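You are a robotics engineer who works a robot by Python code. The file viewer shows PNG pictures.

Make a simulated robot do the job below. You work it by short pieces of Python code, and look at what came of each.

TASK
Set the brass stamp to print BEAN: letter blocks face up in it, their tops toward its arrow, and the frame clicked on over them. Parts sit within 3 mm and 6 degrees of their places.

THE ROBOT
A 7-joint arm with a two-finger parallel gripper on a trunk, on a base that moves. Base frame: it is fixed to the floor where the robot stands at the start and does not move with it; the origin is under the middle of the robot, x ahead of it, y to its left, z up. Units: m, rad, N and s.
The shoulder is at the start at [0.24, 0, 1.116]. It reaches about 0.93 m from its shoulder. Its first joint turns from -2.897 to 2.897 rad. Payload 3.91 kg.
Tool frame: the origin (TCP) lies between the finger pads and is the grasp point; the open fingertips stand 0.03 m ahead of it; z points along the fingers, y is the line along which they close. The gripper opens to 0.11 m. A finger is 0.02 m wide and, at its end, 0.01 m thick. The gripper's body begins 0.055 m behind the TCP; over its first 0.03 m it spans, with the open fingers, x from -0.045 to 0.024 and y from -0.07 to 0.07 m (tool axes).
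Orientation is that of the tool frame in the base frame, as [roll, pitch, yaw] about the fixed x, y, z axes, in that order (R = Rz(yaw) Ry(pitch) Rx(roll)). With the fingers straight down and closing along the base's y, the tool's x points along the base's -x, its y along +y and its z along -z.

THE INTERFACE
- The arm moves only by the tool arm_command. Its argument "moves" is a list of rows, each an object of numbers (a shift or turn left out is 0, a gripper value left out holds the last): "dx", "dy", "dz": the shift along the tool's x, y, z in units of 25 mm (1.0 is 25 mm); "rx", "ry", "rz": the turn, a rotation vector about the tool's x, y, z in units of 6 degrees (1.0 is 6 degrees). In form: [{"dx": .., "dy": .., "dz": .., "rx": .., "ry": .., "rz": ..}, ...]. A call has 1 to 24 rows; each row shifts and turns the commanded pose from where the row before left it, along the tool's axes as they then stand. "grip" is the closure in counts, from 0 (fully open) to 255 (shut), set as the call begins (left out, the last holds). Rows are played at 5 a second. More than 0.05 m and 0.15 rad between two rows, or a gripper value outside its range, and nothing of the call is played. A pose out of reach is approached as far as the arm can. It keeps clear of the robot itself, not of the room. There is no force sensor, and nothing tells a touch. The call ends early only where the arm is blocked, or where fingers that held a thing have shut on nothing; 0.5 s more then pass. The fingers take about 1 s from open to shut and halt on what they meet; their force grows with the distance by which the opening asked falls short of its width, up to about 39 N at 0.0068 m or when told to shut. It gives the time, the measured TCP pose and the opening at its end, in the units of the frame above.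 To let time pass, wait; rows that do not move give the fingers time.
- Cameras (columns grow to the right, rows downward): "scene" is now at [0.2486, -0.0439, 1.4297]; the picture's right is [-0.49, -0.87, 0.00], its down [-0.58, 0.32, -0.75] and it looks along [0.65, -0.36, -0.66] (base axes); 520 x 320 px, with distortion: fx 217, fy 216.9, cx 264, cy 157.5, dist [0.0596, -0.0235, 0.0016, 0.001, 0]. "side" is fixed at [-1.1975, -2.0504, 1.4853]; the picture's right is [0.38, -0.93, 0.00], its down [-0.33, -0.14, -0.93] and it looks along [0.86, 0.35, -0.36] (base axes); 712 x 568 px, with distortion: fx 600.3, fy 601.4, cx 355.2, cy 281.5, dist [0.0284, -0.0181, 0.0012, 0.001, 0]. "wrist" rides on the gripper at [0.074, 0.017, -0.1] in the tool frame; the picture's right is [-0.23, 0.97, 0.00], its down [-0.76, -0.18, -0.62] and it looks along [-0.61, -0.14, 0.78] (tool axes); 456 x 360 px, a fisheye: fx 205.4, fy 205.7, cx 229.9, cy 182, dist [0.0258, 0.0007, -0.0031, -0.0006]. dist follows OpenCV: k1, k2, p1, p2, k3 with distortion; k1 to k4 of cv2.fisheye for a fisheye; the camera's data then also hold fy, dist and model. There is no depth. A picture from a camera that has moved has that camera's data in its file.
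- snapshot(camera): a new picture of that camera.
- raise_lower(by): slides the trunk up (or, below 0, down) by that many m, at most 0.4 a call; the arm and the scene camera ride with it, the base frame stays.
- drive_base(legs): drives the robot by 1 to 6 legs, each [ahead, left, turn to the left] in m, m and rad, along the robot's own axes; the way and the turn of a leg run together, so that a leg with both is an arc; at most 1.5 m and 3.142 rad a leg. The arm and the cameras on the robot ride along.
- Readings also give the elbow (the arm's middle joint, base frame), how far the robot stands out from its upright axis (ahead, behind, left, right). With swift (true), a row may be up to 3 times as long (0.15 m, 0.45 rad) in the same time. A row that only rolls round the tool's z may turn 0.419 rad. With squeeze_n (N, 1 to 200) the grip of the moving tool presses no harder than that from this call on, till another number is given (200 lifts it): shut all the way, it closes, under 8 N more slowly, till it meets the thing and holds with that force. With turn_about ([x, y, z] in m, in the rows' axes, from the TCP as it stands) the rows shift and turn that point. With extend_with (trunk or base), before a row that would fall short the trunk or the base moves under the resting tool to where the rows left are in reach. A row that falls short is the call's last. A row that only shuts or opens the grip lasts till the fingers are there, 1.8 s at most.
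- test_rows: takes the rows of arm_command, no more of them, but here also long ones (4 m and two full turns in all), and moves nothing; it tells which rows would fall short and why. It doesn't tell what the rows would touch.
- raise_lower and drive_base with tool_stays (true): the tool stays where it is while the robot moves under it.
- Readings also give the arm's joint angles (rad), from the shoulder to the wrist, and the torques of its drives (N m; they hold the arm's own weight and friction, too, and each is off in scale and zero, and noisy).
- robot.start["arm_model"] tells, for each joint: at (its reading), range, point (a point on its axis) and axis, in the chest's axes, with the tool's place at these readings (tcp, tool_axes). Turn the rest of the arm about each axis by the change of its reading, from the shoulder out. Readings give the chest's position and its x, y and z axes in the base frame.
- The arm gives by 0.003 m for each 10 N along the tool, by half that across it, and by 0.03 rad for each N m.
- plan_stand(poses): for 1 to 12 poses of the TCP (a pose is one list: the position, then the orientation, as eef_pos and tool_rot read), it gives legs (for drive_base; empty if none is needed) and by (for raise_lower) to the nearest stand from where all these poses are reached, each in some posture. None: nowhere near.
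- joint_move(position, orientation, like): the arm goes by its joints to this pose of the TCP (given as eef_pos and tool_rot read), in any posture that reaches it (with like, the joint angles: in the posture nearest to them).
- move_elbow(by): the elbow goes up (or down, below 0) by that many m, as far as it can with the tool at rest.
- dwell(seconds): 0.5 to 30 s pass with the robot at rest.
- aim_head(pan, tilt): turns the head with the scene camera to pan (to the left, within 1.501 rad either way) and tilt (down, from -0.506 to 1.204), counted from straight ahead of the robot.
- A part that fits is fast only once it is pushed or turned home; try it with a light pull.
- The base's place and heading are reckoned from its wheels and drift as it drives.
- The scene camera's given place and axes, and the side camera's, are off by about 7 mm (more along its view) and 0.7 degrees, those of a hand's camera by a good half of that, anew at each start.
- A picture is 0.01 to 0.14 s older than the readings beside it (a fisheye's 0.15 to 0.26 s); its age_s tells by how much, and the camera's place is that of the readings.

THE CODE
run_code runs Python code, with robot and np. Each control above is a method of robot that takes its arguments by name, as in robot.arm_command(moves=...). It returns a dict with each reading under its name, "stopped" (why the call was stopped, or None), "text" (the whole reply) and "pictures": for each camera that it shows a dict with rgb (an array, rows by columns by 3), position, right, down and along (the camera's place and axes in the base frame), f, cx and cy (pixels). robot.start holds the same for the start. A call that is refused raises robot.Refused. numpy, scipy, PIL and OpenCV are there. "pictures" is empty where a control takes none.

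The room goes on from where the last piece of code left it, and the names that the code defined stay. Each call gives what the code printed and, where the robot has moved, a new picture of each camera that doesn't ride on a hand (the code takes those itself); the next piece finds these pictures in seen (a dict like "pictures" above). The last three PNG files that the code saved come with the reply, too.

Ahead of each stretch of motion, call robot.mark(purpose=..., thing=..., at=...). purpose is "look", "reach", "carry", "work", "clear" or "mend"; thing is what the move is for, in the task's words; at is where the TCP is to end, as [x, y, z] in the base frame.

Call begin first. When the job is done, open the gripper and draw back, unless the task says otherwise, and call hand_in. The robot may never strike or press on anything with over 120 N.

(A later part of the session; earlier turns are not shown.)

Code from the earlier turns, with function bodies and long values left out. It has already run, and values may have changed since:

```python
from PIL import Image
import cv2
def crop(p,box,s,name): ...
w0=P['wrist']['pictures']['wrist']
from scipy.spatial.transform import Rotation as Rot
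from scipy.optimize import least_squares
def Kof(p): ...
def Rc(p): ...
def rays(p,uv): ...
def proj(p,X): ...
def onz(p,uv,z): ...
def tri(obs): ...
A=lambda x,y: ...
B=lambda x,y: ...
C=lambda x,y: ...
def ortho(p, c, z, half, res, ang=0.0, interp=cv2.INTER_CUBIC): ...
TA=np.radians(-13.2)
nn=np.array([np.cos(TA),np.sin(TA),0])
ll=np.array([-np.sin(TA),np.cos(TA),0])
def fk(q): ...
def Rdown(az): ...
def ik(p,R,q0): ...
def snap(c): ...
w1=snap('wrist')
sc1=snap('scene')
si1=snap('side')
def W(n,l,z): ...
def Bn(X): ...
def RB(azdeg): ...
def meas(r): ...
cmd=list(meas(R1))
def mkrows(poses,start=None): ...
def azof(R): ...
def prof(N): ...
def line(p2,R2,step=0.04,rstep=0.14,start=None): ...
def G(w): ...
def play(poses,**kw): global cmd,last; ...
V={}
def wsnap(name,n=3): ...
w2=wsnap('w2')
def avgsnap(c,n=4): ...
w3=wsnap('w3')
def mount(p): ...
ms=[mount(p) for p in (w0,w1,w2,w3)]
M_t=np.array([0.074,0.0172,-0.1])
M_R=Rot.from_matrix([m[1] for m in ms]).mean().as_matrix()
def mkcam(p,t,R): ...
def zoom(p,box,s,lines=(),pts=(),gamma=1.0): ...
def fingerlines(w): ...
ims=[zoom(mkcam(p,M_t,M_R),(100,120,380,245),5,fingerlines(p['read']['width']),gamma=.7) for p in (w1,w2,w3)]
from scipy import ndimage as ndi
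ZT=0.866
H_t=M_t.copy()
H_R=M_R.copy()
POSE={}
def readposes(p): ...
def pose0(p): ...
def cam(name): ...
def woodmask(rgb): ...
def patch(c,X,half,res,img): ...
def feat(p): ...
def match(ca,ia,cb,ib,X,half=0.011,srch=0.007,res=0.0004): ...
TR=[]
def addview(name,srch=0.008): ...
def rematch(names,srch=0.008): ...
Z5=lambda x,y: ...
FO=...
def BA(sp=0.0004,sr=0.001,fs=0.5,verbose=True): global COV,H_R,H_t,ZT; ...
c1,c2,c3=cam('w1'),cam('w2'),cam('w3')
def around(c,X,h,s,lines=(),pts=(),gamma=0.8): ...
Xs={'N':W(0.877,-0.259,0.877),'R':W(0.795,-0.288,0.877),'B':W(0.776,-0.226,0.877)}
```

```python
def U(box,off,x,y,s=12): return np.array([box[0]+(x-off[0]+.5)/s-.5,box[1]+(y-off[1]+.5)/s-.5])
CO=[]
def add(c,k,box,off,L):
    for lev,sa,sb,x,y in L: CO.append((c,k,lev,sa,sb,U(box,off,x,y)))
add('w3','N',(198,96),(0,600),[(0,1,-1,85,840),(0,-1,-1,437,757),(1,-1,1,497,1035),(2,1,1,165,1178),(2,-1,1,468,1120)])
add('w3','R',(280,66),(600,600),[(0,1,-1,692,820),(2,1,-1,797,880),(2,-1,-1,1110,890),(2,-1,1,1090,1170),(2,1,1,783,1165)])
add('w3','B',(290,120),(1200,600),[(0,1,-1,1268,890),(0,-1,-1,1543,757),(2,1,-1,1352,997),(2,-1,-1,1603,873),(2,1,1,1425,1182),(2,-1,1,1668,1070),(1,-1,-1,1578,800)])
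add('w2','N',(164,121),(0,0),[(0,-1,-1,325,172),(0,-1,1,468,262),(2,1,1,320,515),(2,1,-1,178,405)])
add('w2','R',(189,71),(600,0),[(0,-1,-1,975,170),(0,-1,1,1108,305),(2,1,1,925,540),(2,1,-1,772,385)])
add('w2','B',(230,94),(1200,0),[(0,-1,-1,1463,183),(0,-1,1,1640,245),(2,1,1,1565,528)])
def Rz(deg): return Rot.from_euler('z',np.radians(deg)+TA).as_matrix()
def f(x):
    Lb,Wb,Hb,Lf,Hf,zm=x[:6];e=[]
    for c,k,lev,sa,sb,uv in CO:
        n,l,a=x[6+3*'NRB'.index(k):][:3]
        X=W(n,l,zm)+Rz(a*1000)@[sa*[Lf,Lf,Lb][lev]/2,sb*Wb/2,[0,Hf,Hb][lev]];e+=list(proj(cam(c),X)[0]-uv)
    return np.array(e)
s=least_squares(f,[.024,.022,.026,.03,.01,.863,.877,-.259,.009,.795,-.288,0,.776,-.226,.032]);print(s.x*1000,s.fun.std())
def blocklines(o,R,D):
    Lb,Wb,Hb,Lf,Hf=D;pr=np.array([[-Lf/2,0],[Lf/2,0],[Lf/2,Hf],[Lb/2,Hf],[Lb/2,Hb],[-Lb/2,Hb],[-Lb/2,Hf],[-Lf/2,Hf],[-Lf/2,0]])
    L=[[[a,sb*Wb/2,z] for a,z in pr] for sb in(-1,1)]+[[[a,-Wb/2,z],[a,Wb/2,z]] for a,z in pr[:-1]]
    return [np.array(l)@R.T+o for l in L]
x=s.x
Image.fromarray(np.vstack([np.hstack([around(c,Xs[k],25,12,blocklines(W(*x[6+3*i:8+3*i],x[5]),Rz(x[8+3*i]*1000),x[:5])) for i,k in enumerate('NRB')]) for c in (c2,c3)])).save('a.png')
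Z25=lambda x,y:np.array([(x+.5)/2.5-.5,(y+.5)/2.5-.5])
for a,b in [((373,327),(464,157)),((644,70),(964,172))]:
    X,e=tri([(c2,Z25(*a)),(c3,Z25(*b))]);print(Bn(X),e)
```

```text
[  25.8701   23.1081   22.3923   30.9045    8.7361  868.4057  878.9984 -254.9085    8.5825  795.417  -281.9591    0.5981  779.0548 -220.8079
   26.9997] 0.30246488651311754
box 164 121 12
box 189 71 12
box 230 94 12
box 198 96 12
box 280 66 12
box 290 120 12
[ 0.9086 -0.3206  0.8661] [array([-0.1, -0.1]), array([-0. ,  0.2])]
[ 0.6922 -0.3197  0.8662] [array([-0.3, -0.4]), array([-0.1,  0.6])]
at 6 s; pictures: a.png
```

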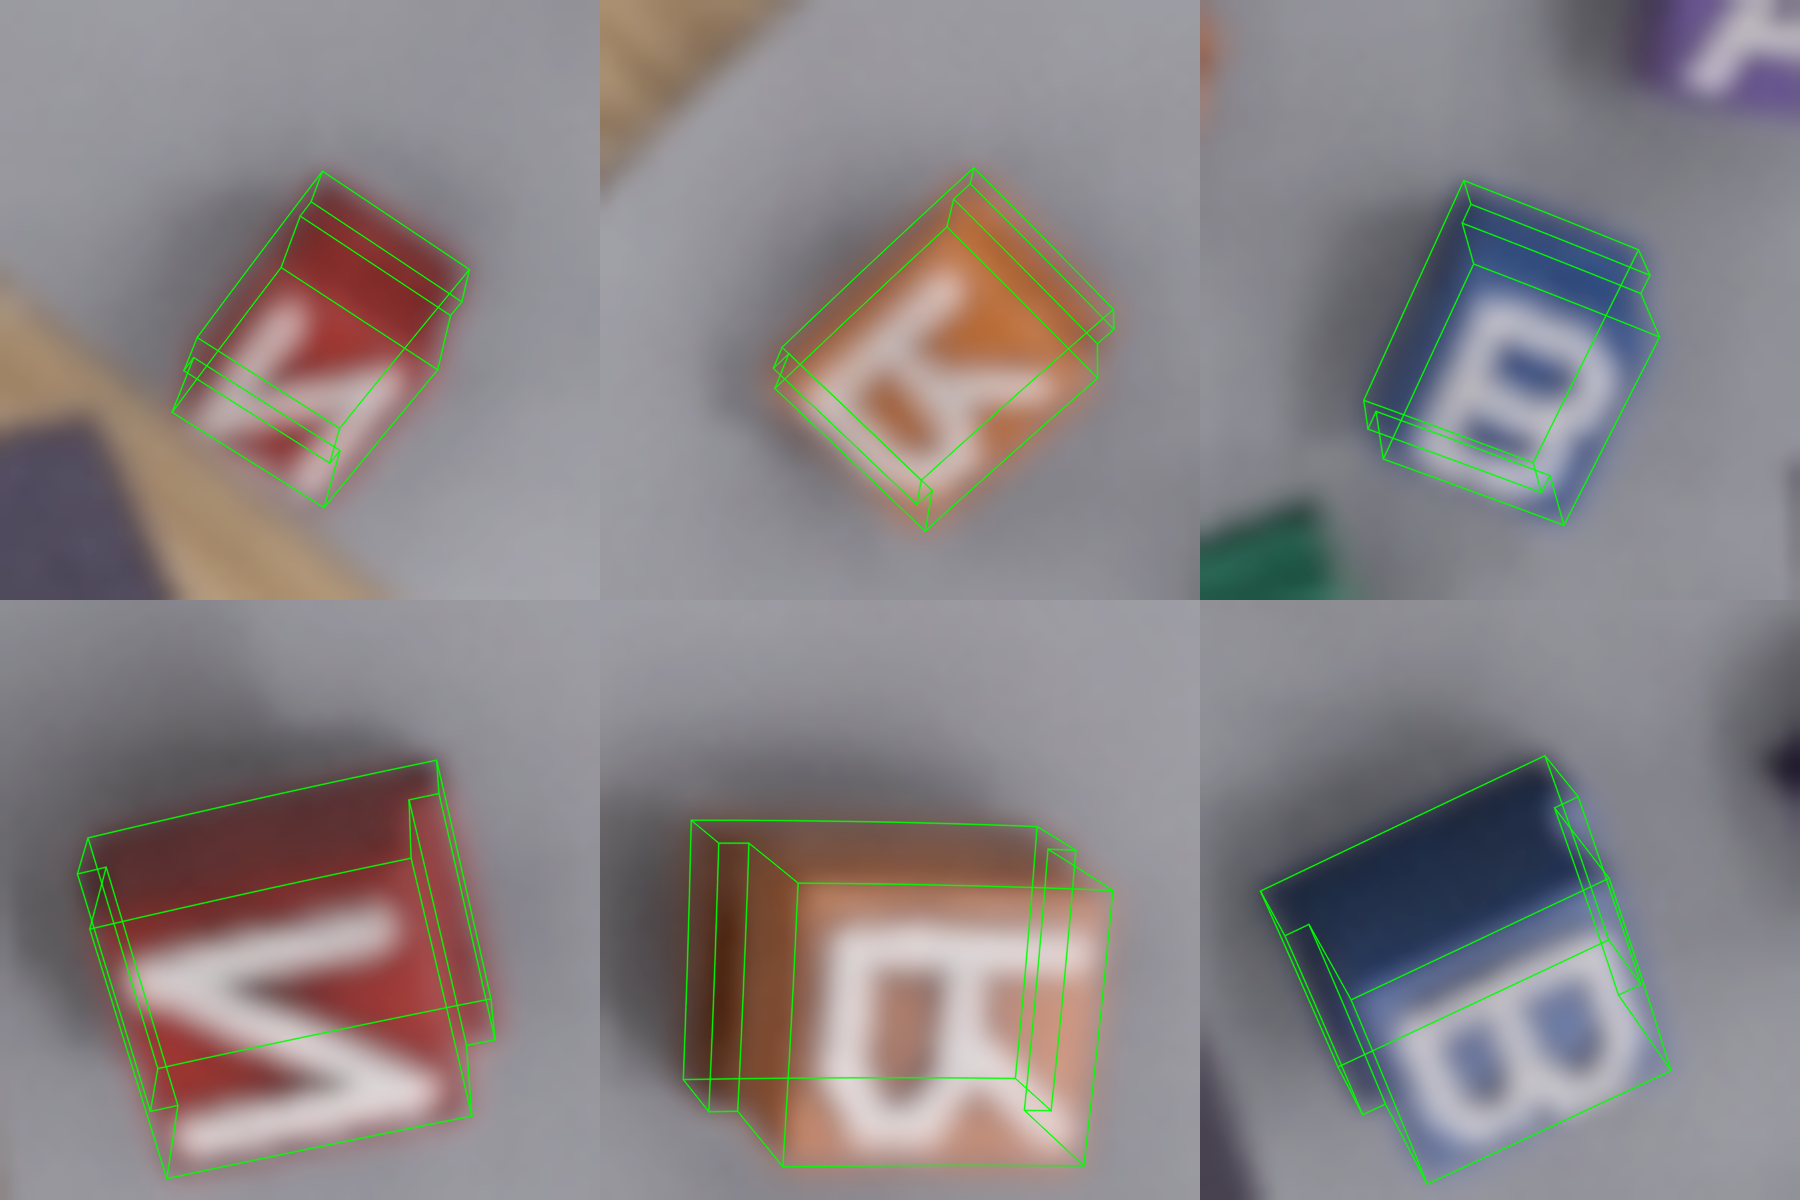

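```python
import time
ident=mkcam(w1,np.zeros(3),np.eye(3));SS=4
uu,vv=np.meshgrid((np.arange(456*SS)+.5)/SS-.5,(np.arange(360*SS)+.5)/SS-.5)
rng=np.random.default_rng(0);uu=uu+rng.uniform(-.5,.5,uu.shape)/SS;vv=vv+rng.uniform(-.5,.5,vv.shape)/SS
RAY=rays(ident,np.c_[uu.ravel(),vv.ravel()]).reshape(360*SS,456*SS,3).astype(np.float32)
def castbox(o,d,lo,hi,T,ID,ids):
    inv=1/d;t1=(np.array(lo)-o)*inv;t2=(np.array(hi)-o)*inv;tn=np.minimum(t1,t2);tf=np.maximum(t1,t2).min(1);ax=tn.argmax(1);t=tn.max(1)
    h=(t<tf)&(t>0)&(t<T);T[h]=t[h];ID[h]=np.array(ids)[ax[h]]
LET={'N':[[(-1,1),(-1,-1),(1,1),(1,-1)]],'A':[[(-1,-1),(0,1),(1,-1)],[(-.62,-.3),(.62,-.3)]],'E':[[(-1,1),(1,1),(1,-1),(-1,-1)],[(1,0),(-.55,0)]],
'R':[[(1,-1),(1,1),(-.45,1),(-1,.7),(-1,.3),(-.45,0),(1,0)],[(0.1,0),(-1,-1)]],'B':[[(1,0),(-.4,0),(-1,-.3),(-1,-.7),(-.45,-1),(1,-1),(1,1),(-.35,1),(-.85,.72),(-.85,.3),(-.35,0)]]}
def castblock(o,d,X,R,D,k,T,ID,b):
    o=(o-X)@R;d=d@R;Lb,Wb,Hb,Lf,Hf,hl,lw,lh,sw=D
    castbox(o,d,[-Lf/2,-Wb/2,0],[Lf/2,Wb/2,Hf],T,ID,[b,b+1,b+2]);castbox(o,d,[-Lb/2,-Wb/2,Hf-1e-5],[Lb/2,Wb/2,Hb],T,ID,[b+3,b+1,b+4])
    for hh,i in((hl,5),(hl*.5,6),(hl*.02,6)):
        t=(Hb+hh-o[2])/d[:,2];q=o[:2]+d[:,:2]*t[:,None];s=np.where((abs(q[:,0])<Lb/2)&(abs(q[:,1])<Wb/2)&(t<T))[0];q=q[s];m=np.zeros(len(s),bool)
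        for pl in LET[k]:
            pl=np.array([(y*lh,-x*lw) for x,y in pl])
            for a,c in zip(pl[:-1],pl[1:]):
                u=np.clip((q-a)@(c-a)/((c-a)@(c-a)),0,1);m|=((q-a-u[:,None]*(c-a))**2).sum(1)<sw*sw/4
        T[s[m]]=t[s[m]];ID[s[m]]=b+i
class Win:
    def __init__(s,c,pts,mar=4,excl=None,grid=5):
        uv=proj(c,pts);x0,y0=np.maximum(np.floor(uv.min(0)).astype(int)-mar-3,0);x1,y1=np.minimum(np.ceil(uv.max(0)).astype(int)+mar+4,[456,360])
        s.c=c;s.box=(x0,y0,x1,y1);s.h,s.w=y1-y0,x1-x0;s.d=RAY[y0*SS:y1*SS,x0*SS:x1*SS].reshape(-1,3)@Rc(c).T;s.o=c['position']
        m=np.zeros((s.h,s.w),np.uint8);cv2.fillConvexPoly(m,cv2.convexHull(np.round(uv-[x0,y0]).astype(np.int32)),1);s.m=ndi.distance_transform_edt(m==0)<=mar
        if excl is not None:s.m&=~excl[y0:y1,x0:x1]
        s.y=c['rgb'][y0:y1,x0:x1][s.m].astype(float);v,u=np.nonzero(s.m)
        g=[(a,b) for a in np.linspace(0,1,grid) for b in np.linspace(0,1,grid)];sg=1/(grid-1)*.8
        s.bg=np.array([np.exp(-((u/s.w-a)**2+(v/s.h-b)**2)/2/sg**2) for a,b in g]).T
    def res(s,cast,sig,img=False):
        T=np.full(len(s.d),9.);ID=np.zeros(len(s.d),int);cast(s.o,s.d,T,ID);ID=ID.reshape(s.h*SS,s.w*SS);cols=[]
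        for i in np.unique(ID):
            cv=cv2.resize(cv2.GaussianBlur((ID==i).astype(np.float32),(0,0),sig*SS),(s.w,s.h),interpolation=cv2.INTER_AREA)[s.m][:,None]
            cols.append(cv*s.bg if i==0 else cv)
        A_=np.hstack(cols).astype(float);mu=s.y.mean(0);k=np.linalg.solve(A_.T@A_+1e-3*np.eye(A_.shape[1]),A_.T@(s.y-mu));fit=A_@k+mu
        if img:
            o=np.zeros((2,s.h,s.w,3));o[0][s.m]=s.y;o[1][s.m]=fit;return np.clip(np.hstack(o),0,255).astype(np.uint8)
        return (fit-s.y).ravel()
def gn(f,x,st,it=8,sc=6.):
    x=np.array(x,float);st=np.array(st,float);cost=lambda r:np.log1p((r/sc)**2).sum();r=f(x)
    for _ in range(it):
        J=np.array([(f(x+e)-f(x-e))/2 for e in np.diag(st)]).T;w=1/(1+(r/sc)**2);dx=-np.linalg.solve((J.T*w)@J+np.eye(len(x)),(J.T*w)@r);best=None
        for a in(1,2,.4):
            r2=f(x+a*dx*st)
            if cost(r2)<cost(r if best is None else best[1]):best=(a,r2)
        if best is None:break
        x=x+best[0]*dx*st;r=best[1]
        if np.abs(dx*best[0]).max()<.1:break
    return x,r.std()
def show(ims,name='a.png',s=8,gamma=.8):
    w=max(i.shape[1] for i in ims);im=np.vstack([np.pad(i,((0,0),(0,w-i.shape[1]),(0,0))) for i in ims]);im=(255*(im/255.)**gamma).astype(np.uint8)
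    Image.fromarray(cv2.resize(im,None,fx=s,fy=s,interpolation=cv2.INTER_CUBIC)).save(name)
x0=s.x.copy();wins=[(i,k,Win(c,np.vstack(blocklines(W(*x0[6+3*i:8+3*i],x0[5]),Rz(x0[8+3*i]*1000),x0[:5])),3)) for i,k in enumerate('NRB') for c in(c2,c3)]
def f(x,img=False):
    o=[w.res(lambda o,d,T,ID:castblock(o,d,W(x[11+3*i],x[12+3*i],x[9])/1e3,Rz(x[13+3*i]),x[:9]/1e3,k,T,ID,1),x[10],img) for i,k,w in wins]
    return o if img else np.concatenate(o)
t0=time.time()
xb,e=gn(f,[25.5,22.5,24,30.5,10,1.5,6.5,9,2.8,866.5,1.1,879,-254.9,8.6,795.4,-282,.6,779,-220.8,27],[.3,.3,.4,.3,.5,.3,.2,.2,.2,.4,.08]+[.2,.2,.8]*3)
print(xb,e,time.time()-t0);show(f(xb,True),s=6)
```

```text
[  24.0823   22.6715   23.3089   29.6993    8.8192    3.3228    7.2093    9.1082    3.7597  867.0216    1.0353  878.8341 -255.0171    8.9193
  795.7008 -282.009    -0.6678  779.1826 -220.9923   27.5521] 4.902658412795548 22.043980598449707
at 6 s; pictures: a.png
```

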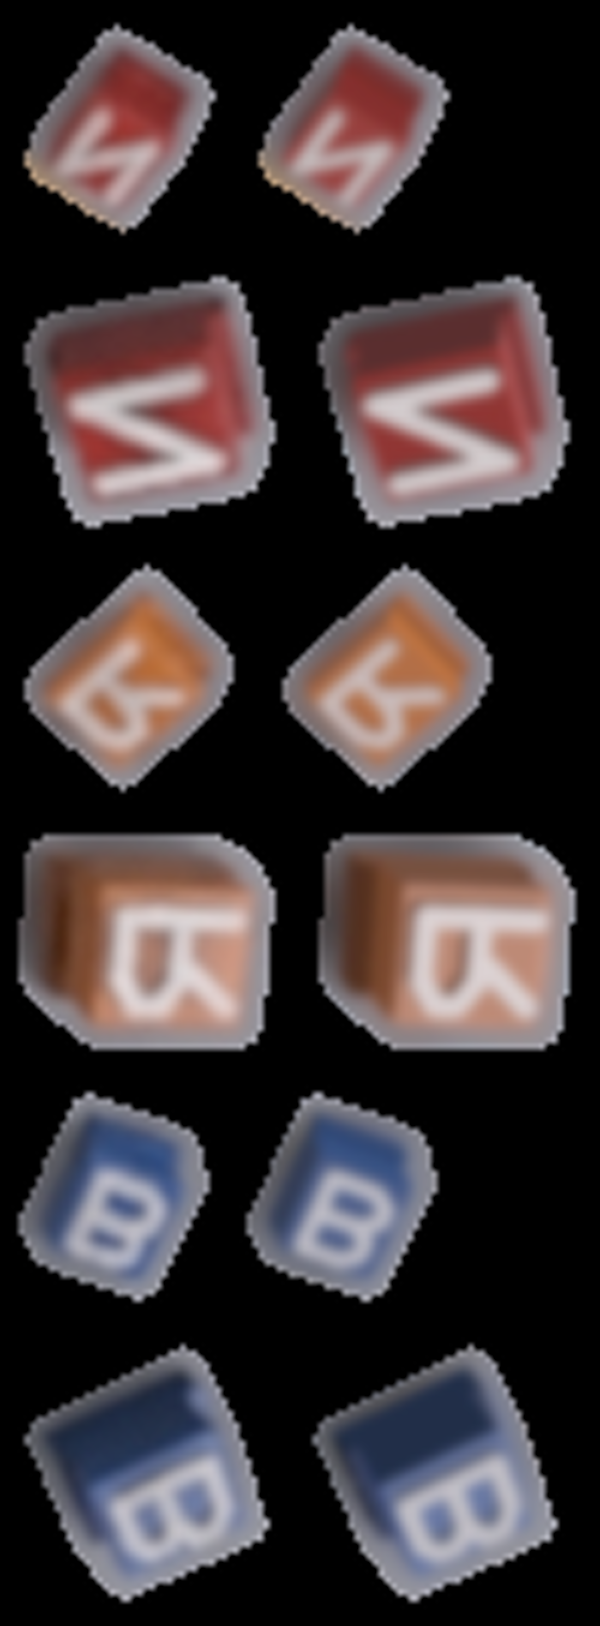

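```python
DB=np.array([24,22.5,24,30,10,3.3,7.2,9.1,3.75])/1e3;SIG=1.04
cmd[0]=cmd[0]+W(0.0009,0.0006,0.0003)
robot.mark(purpose='reach',thing='letter block N',at=list(W(0.8788,-0.255,0.910)))
r=play(line(W(0.8788,-0.255,0.910),RB(279),step=0.025))
w4=wsnap('w4');addview('w4');rematch(['w4'],0.004);BA(0.0005,0.0025)
def fitblock(k,names,x0,freez=False,excl={},pic='a.png'):
    ws=[Win(cam(n),np.vstack(blocklines(W(x0[0],x0[1],x0[3])/1e3,Rz(x0[2]),DB[:5])),3,excl.get(n)) for n in names]
    def f(x,img=False):
        o=[w.res(lambda o,d,T,ID:castblock(o,d,W(x[0],x[1],x[3] if freez else x0[3])/1e3,Rz(x[2]),DB,k,T,ID,1),SIG,img) for w in ws]
        return o if img else np.concatenate(o)
    m=4 if freez else 3;x,e=gn(f,x0[:m],[.5,.5,2,.5][:m]);x,e=gn(f,x,[.2,.2,.8,.3][:m]);print(k,names,x,'res %.1f'%e)
    if pic:show(f(x,True),pic,5)
    return x
fitblock('N',['w2','w3','w4'],[878.8,-255,9,866],True);fitblock('N',['w4'],[878.8,-255,9,866],pic=None)
crop(w4,(0,0,456,360),2.5,'c.png')
```

```text
t 7.1 stopped None bench [ 0.8782 -0.2547  0.9105] az 278.72 err mm [-0.64  0.3   0.5 ] rot err deg [ 0.04  0.1  -0.28] w 0.0521
 q [-0.25, 1.74, 1.717, 1.747, 1.426, 1.4, -0.058] tq [-0.62, 19.43, -8.01, -1.93, 0.0, -0.29, -0.04] chest [0.3566, -0.041, 1.117] elbow [0.8111 0.0975 1.1725]
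mount [ 2.0416  2.6879 -0.3447 -3.1622 -4.574  -1.9022 -6.0521 -0.1381  0.6427  0.0045] 
 sd [0.4977 0.3732 0.854  1.5174 1.7279 2.3871 0.8775 0.1471 0.2564 0.3967] ZT 0.8599479412271698 finger rms 0.1943026000673589
w1 51 med 0.18 [ 0.1   0.07 -0.17 -0.74 -0.84  1.46] [ 0.635  -0.3024  1.1895] 179.88
w2 64 med 0.11 [-0.61  0.13 -0.1   0.14  1.57 -5.2 ] [ 0.7851 -0.2718  1.0504] 240.81
w3 53 med 0.09 [ 0.3   0.02 -0.07 -0.52 -0.46  3.3 ] [ 0.8733 -0.2588  0.9719] 278.91
w4 41 med 0.07 [ 0.21 -0.23  0.34  1.01 -0.28  1.15] [ 0.8783 -0.2546  0.9106] 278.76
N ['w2', 'w3', 'w4'] [ 878.6989 -255.0298    8.6371  866.465 ] res 5.0
N ['w4'] [ 878.7738 -254.7146    8.5711] res 4.6
at 7 s; pictures: scene, side, a.png, c.png
```

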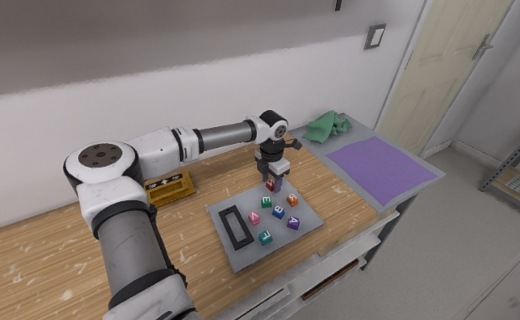

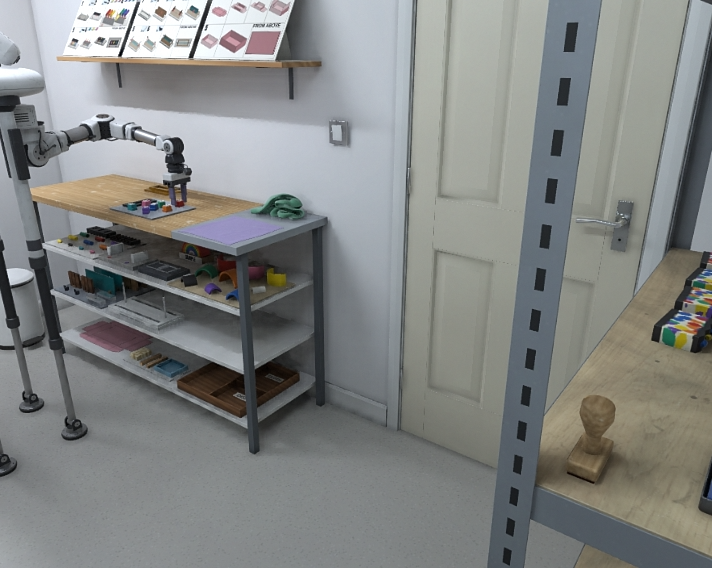

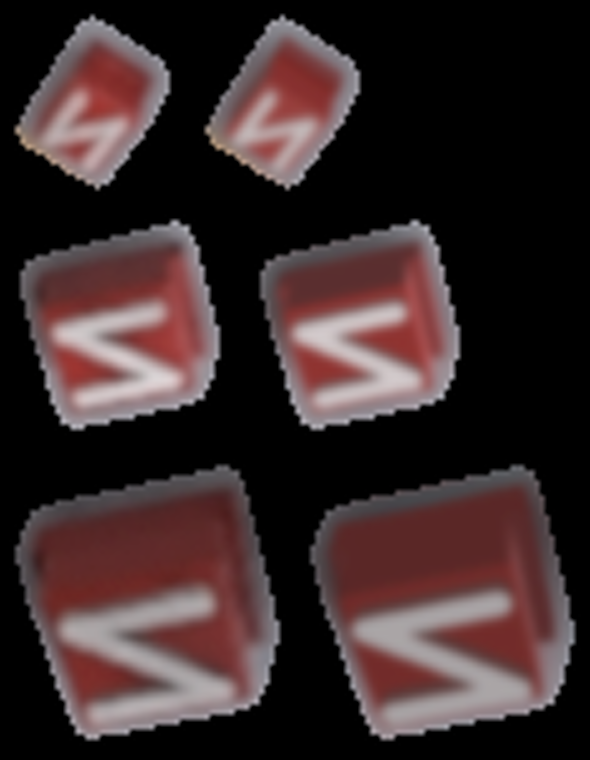

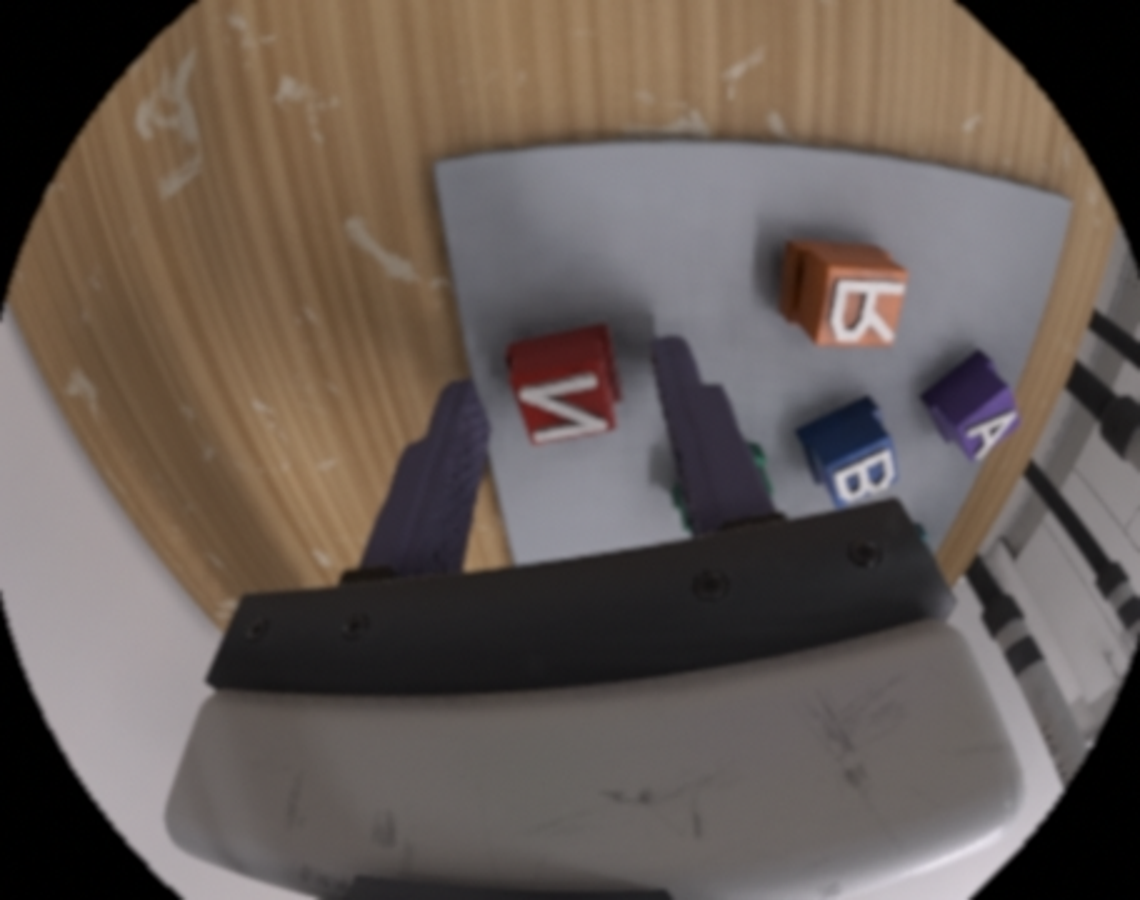

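```python
from scipy.interpolate import BPoly
def curve(ctrl,az0,az1,step=0.04,rstep=0.14,r0=0.08,r1=0.92):
    P_=np.vstack([cmd[0]]+list(ctrl));bz=BPoly(P_[:,None,:],[0,1]);u=np.linspace(0,1,400);X=bz(u)
    k=np.clip((u-r0)/(r1-r0),0,1);az=az0+(az1-az0)*k
    ds=np.maximum(np.linalg.norm(np.diff(X,axis=0),axis=1)/step,np.radians(np.abs(np.diff(az)))/rstep);S=np.r_[0,np.cumsum(ds)]
    N=int(np.ceil(S[-1]))+1;us=np.interp(prof(N)*S[-1],S,u)
    return [(bz(t),RB(np.interp(t,u,az))) for t in us]
r=play([tuple(cmd)],grip=255,squeeze_n=25)
assert 0.019<r['width']<0.026
w5=wsnap('w5')
robot.mark(purpose='carry',thing='letter block N',at=list(W(1.026,0.082,0.912)))
ps=curve([W(0.8788,-0.255,0.98),W(0.92,-0.17,0.975),W(0.995,-0.02,0.965)],279,272)
r=play(ps)
w6=wsnap('w6');addview('w6');rematch(['w5','w6'],0.005);BA(0.0005,0.0025)
crop(w6,(0,0,456,360),2.5,'c.png')
Image.fromarray(ortho(cam('w6'),W(1.02,0.04,0),0.878,(0.1,0.08),0.0002,TA,cv2.INTER_LANCZOS4)).save('a.png')
```

```text
t 8.8 stopped None bench [ 0.878  -0.2546  0.9105] az 278.60 err mm [-0.76  0.37  0.5 ] rot err deg [ 0.04  0.1  -0.4 ] w 0.0248
 q [-0.25, 1.742, 1.717, 1.749, 1.426, 1.398, -0.058] tq [0.17, 18.78, -8.09, -2.28, -0.02, -0.19, -0.08] chest [0.3567, -0.041, 1.117] elbow [0.8111 0.0975 1.1725]
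t 11.0 stopped None bench [ 0.993  -0.019   0.9642] az 272.07 err mm [-2.04  1.04 -0.8 ] rot err deg [-0.16 -0.21  0.07] w 0.0248
 q [-0.714, 1.773, 1.625, 1.637, 1.372, 1.499, 0.621] tq [0.0, 20.55, -7.79, -2.04, 0.03, -0.2, -0.08] chest [0.3566, -0.0409, 1.117] elbow [0.7441 0.2471 1.1874]
mount [ 2.6326  2.7628 -0.7757 -2.419  -6.0989 -2.8423 -6.6426 -0.0707  0.8139  0.0154] 
 sd [0.4412 0.3121 0.8252 1.254  1.4204 1.7865 0.8164 0.1459 0.2446 0.3967] ZT 0.859357389452535 finger rms 0.20108450465829777
w1 71 med 0.21 [-0.39  0.02  0.22  1.63 -0.55  0.81] [ 0.6345 -0.3026  1.1899] 179.84
w2 65 med 0.12 [-0.62  0.38 -0.21  0.72  1.25 -5.96] [ 0.785  -0.2716  1.0502] 240.76
w3 56 med 0.12 [ 0.58  0.25 -0.05  0.36 -1.55  2.88] [ 0.8735 -0.2585  0.9719] 278.89
w4 45 med 0.08 [ 0.67  0.14  0.06  1.54 -0.71  0.93] [ 0.8787 -0.2542  0.9103] 278.75
w5 47 med 0.09 [ 0.24  0.01 -0.04  0.7  -1.58  1.06] [ 0.8782 -0.2543  0.9102] 278.69
w6 24 med 0.10 [-0.49 -0.79  0.02 -2.32 -0.26  1.89] [ 0.9936 -0.0194  0.965 ] 272.12
at 11 s; pictures: scene, side, c.png, a.png
```

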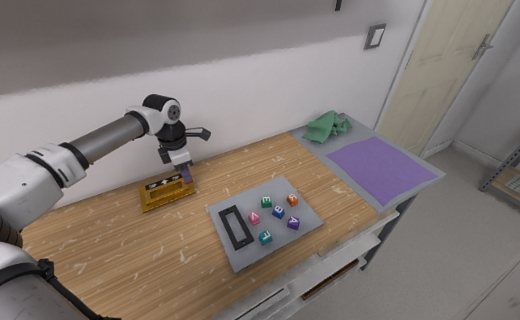

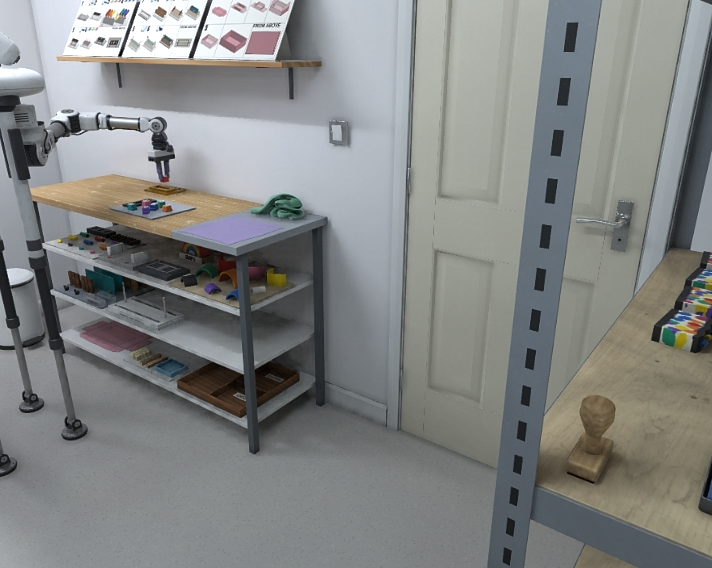

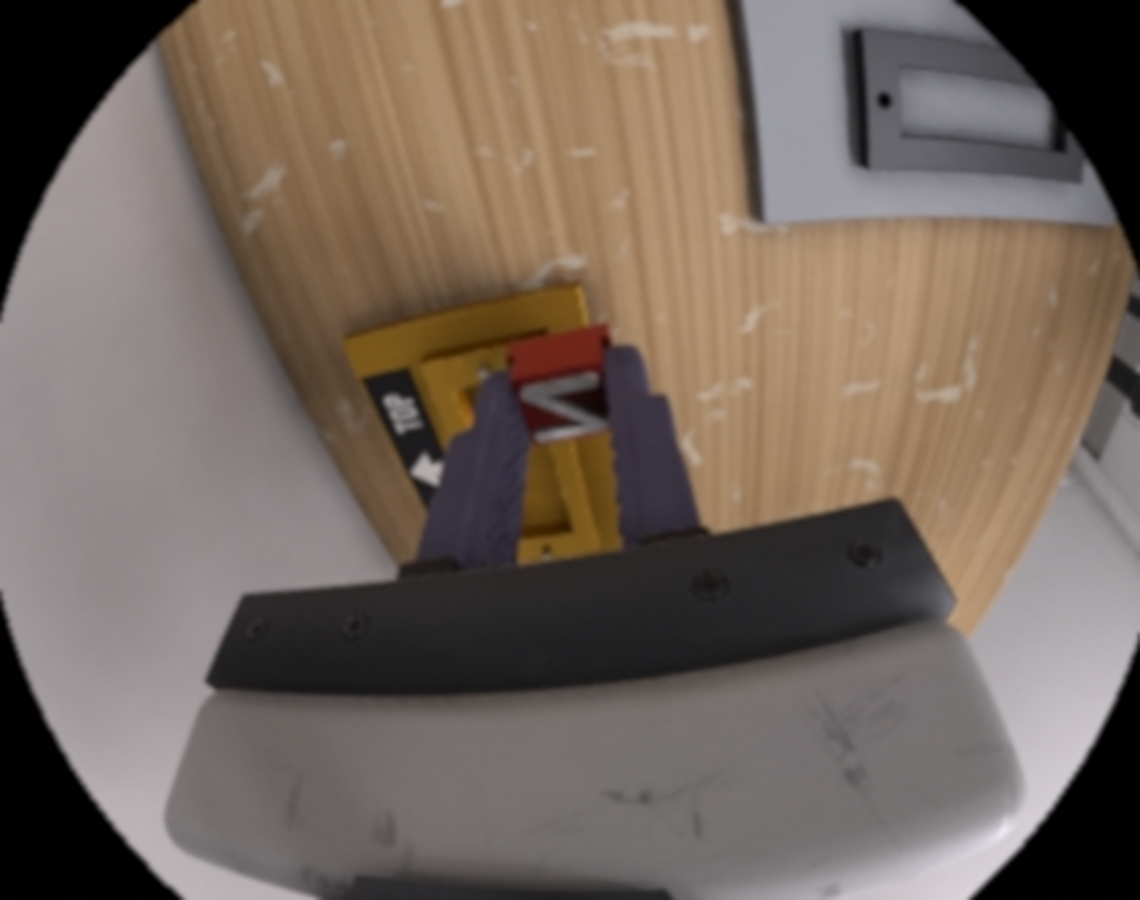

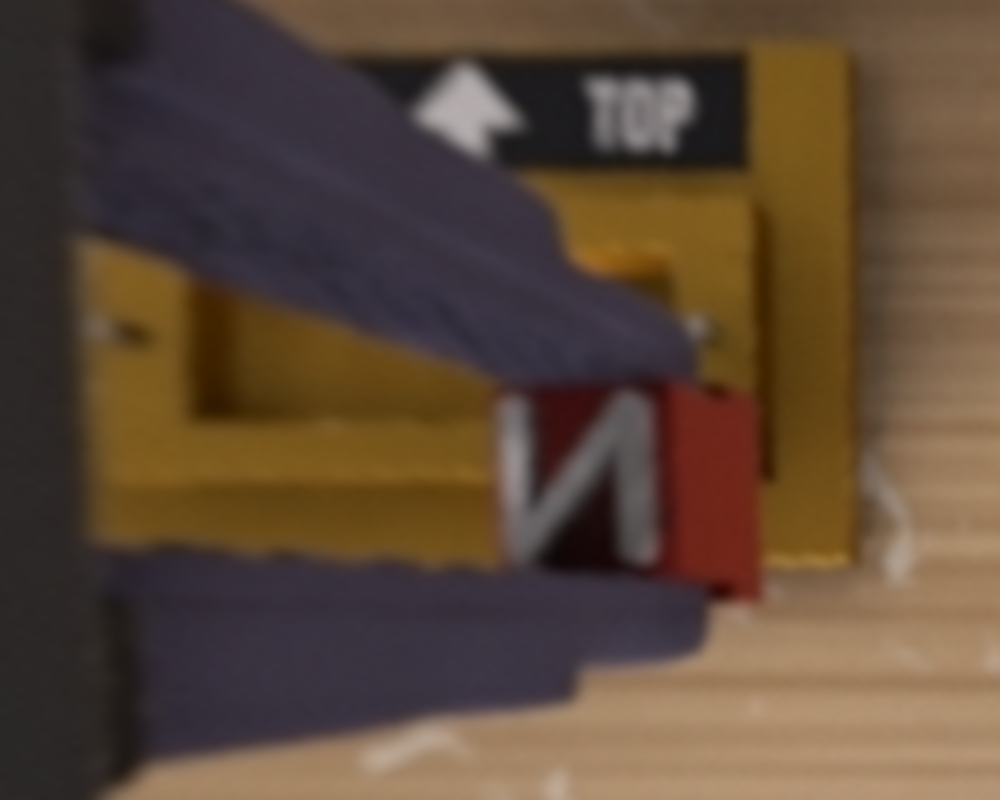

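```python
c6=cam('w6');print(Bn(onz(c6,[Z25(160,50),Z25(213,210),Z25(300,415),Z25(395,565)],ZT)))
sc6=avgsnap('scene');si6=avgsnap('side')
t,R=POSE['w6']
L=[np.array([[x,y,z] for x,y in[(-.045,-.07),(.024,-.07),(.024,.07),(-.045,.07),(-.045,-.07)]])@R.T+t for z in(-.055,-.085)]
Image.fromarray(np.hstack([around(si6,t+[0,0,.05],50,8,L),around(sc6,t+[0,0,.05],50,8,L)])).save('a.png')
t,R=POSE['w1']
L=[np.array([[x,y,z] for x,y in[(-.045,-.07),(.024,-.07),(.024,.07),(-.045,.07),(-.045,-.07)]])@R.T+t for z in(-.055,-.085)]
Image.fromarray(np.hstack([around(si1,t+[0,0,.1],50,8,L),around(sc1,t+[0,0,.1],100,4,L)])).save('b.png')
```

```text
[[ 1.1409 -0.1859  0.8594]
 [ 1.1409 -0.1029  0.8594]
 [ 1.146   0.0116  0.8594]
 [ 1.1423  0.1346  0.8594]]
box 114 114 8
box 129 107 8
box 73 59 8
box 291 0 4
at 11 s; pictures: a.png, b.png
```

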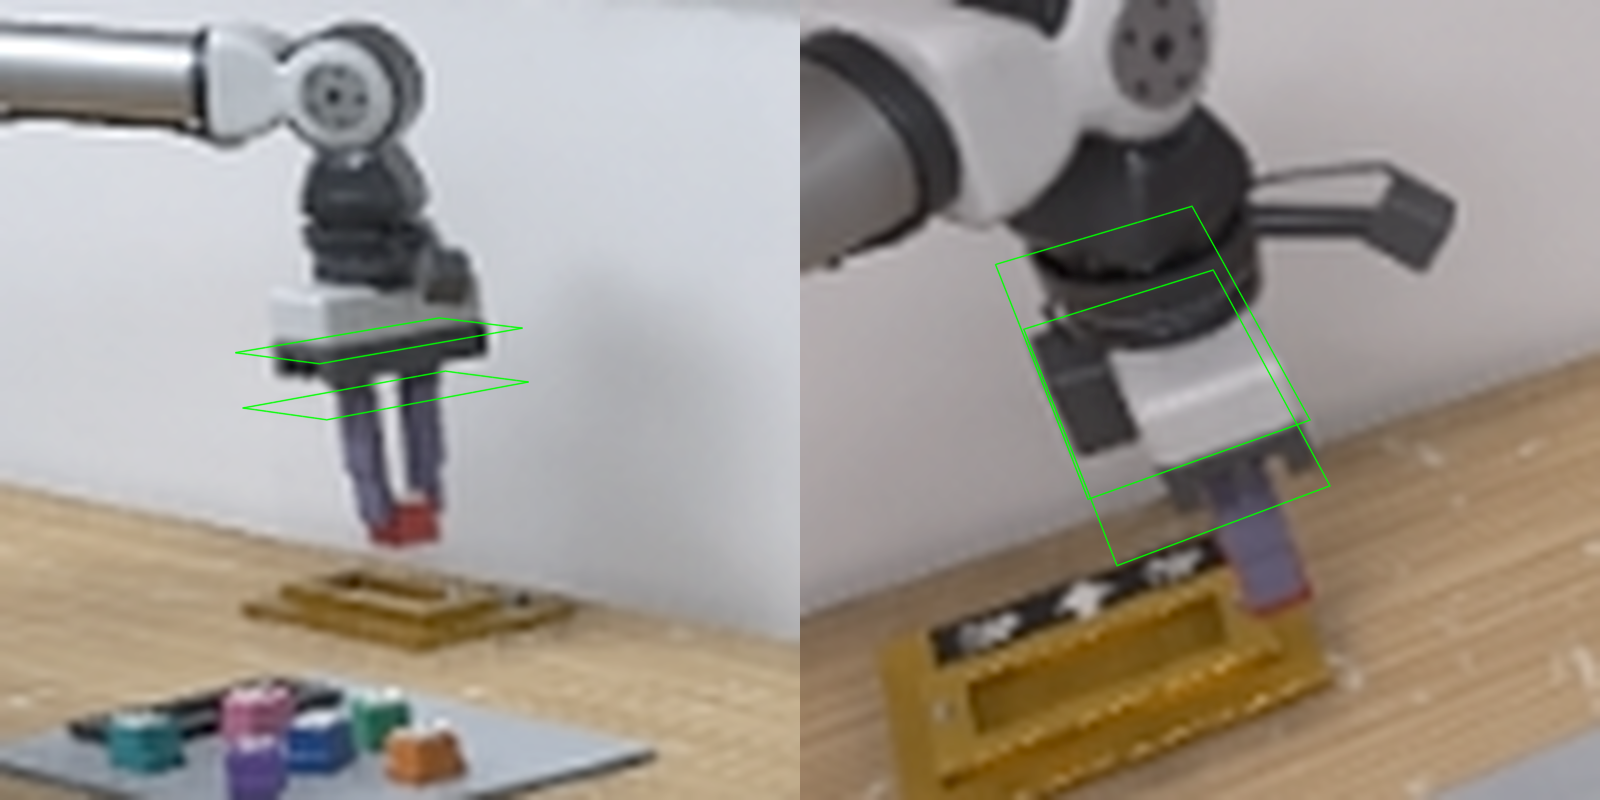

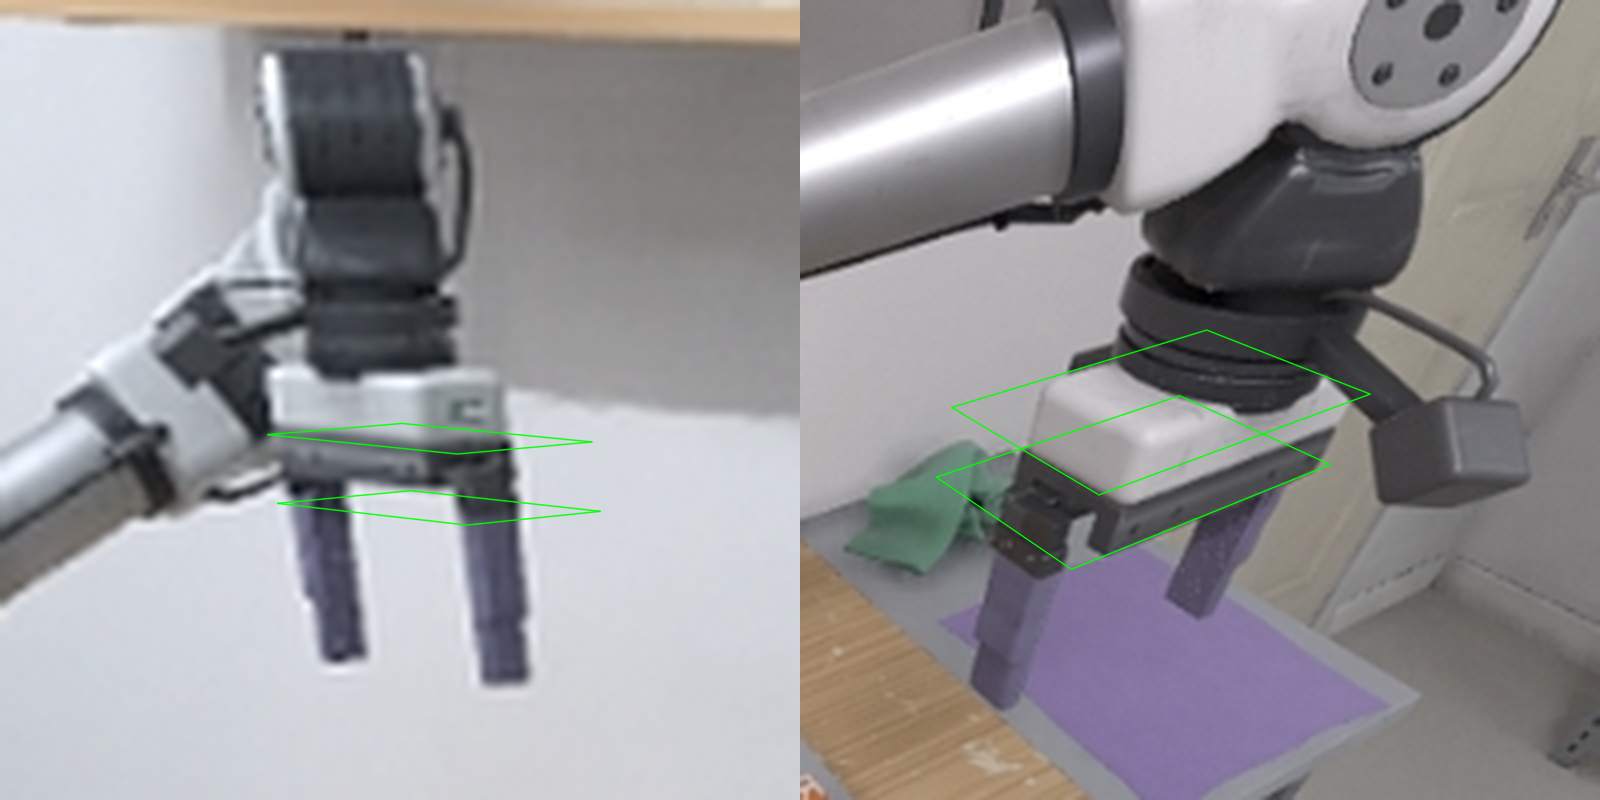

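```python
cmd[0]=cmd[0]+W(-0.0009,0.0006,0)
r=play(line(W(1.033,0.089,0.945),RB(270),step=0.035))
w7=wsnap('w7');addview('w7');rematch(['w7'],0.005);BA(0.0005,0.0025)
crop(w7,(0,0,456,360),2.5,'c.png')
Image.fromarray(np.hstack([ortho(cam(n),W(1.035,0.055,0),0.878,(0.09,0.07),0.0002,TA,cv2.INTER_LANCZOS4) for n in('w6','w7')])).save('a.png')
```

```text
t 12.6 stopped None bench [1.0338 0.0885 0.9456] az 270.12 err mm [ 0.8  -0.49  0.6 ] rot err deg [-0.06 -0.26  0.13] w 0.0248
 q [-0.824, 1.728, 1.656, 1.48, 1.407, 1.496, 0.922] tq [-0.14, 21.65, -7.6, -2.65, 0.02, -0.23, -0.09] chest [0.3566, -0.0411, 1.117] elbow [0.7271 0.2793 1.1685]
mount [ 2.4379  2.9797 -0.8815 -2.8569 -5.1486  0.124  -6.0009 -0.1043  0.8284  0.0204] 
 sd [0.4198 0.2843 0.8024 1.165  1.3089 1.4934 0.798  0.1451 0.2371 0.3967] ZT 0.8599991294795281 finger rms 0.18653809668703852
w1 80 med 0.20 [-0.04  0.19  0.05  1.25 -1.17  0.8 ] [ 0.6348 -0.3024  1.1897] 179.84
w2 65 med 0.13 [-0.48  0.38 -0.14  1.04  0.82 -6.  ] [ 0.7851 -0.2715  1.0503] 240.76
w3 56 med 0.12 [ 0.47  0.19 -0.01  0.25 -1.35  2.8 ] [ 0.8734 -0.2586  0.972 ] 278.88
w4 45 med 0.08 [ 0.5  -0.01  0.24  1.53 -0.75  0.81] [ 0.8785 -0.2543  0.9105] 278.74
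w5 47 med 0.11 [ 0.08 -0.14  0.14  0.72 -1.62  0.95] [ 0.8781 -0.2545  0.9104] 278.68
w6 34 med 0.12 [-0.21 -1.96 -0.27 -2.98  1.94  0.52] [ 0.9941 -0.0205  0.9648] 272.04
w7 32 med 0.11 [-0.31  1.35 -0.02 -0.09  0.02 -0.82] [1.0336 0.0901 0.9452] 270.05
at 13 s; pictures: scene, side, c.png, a.png
```

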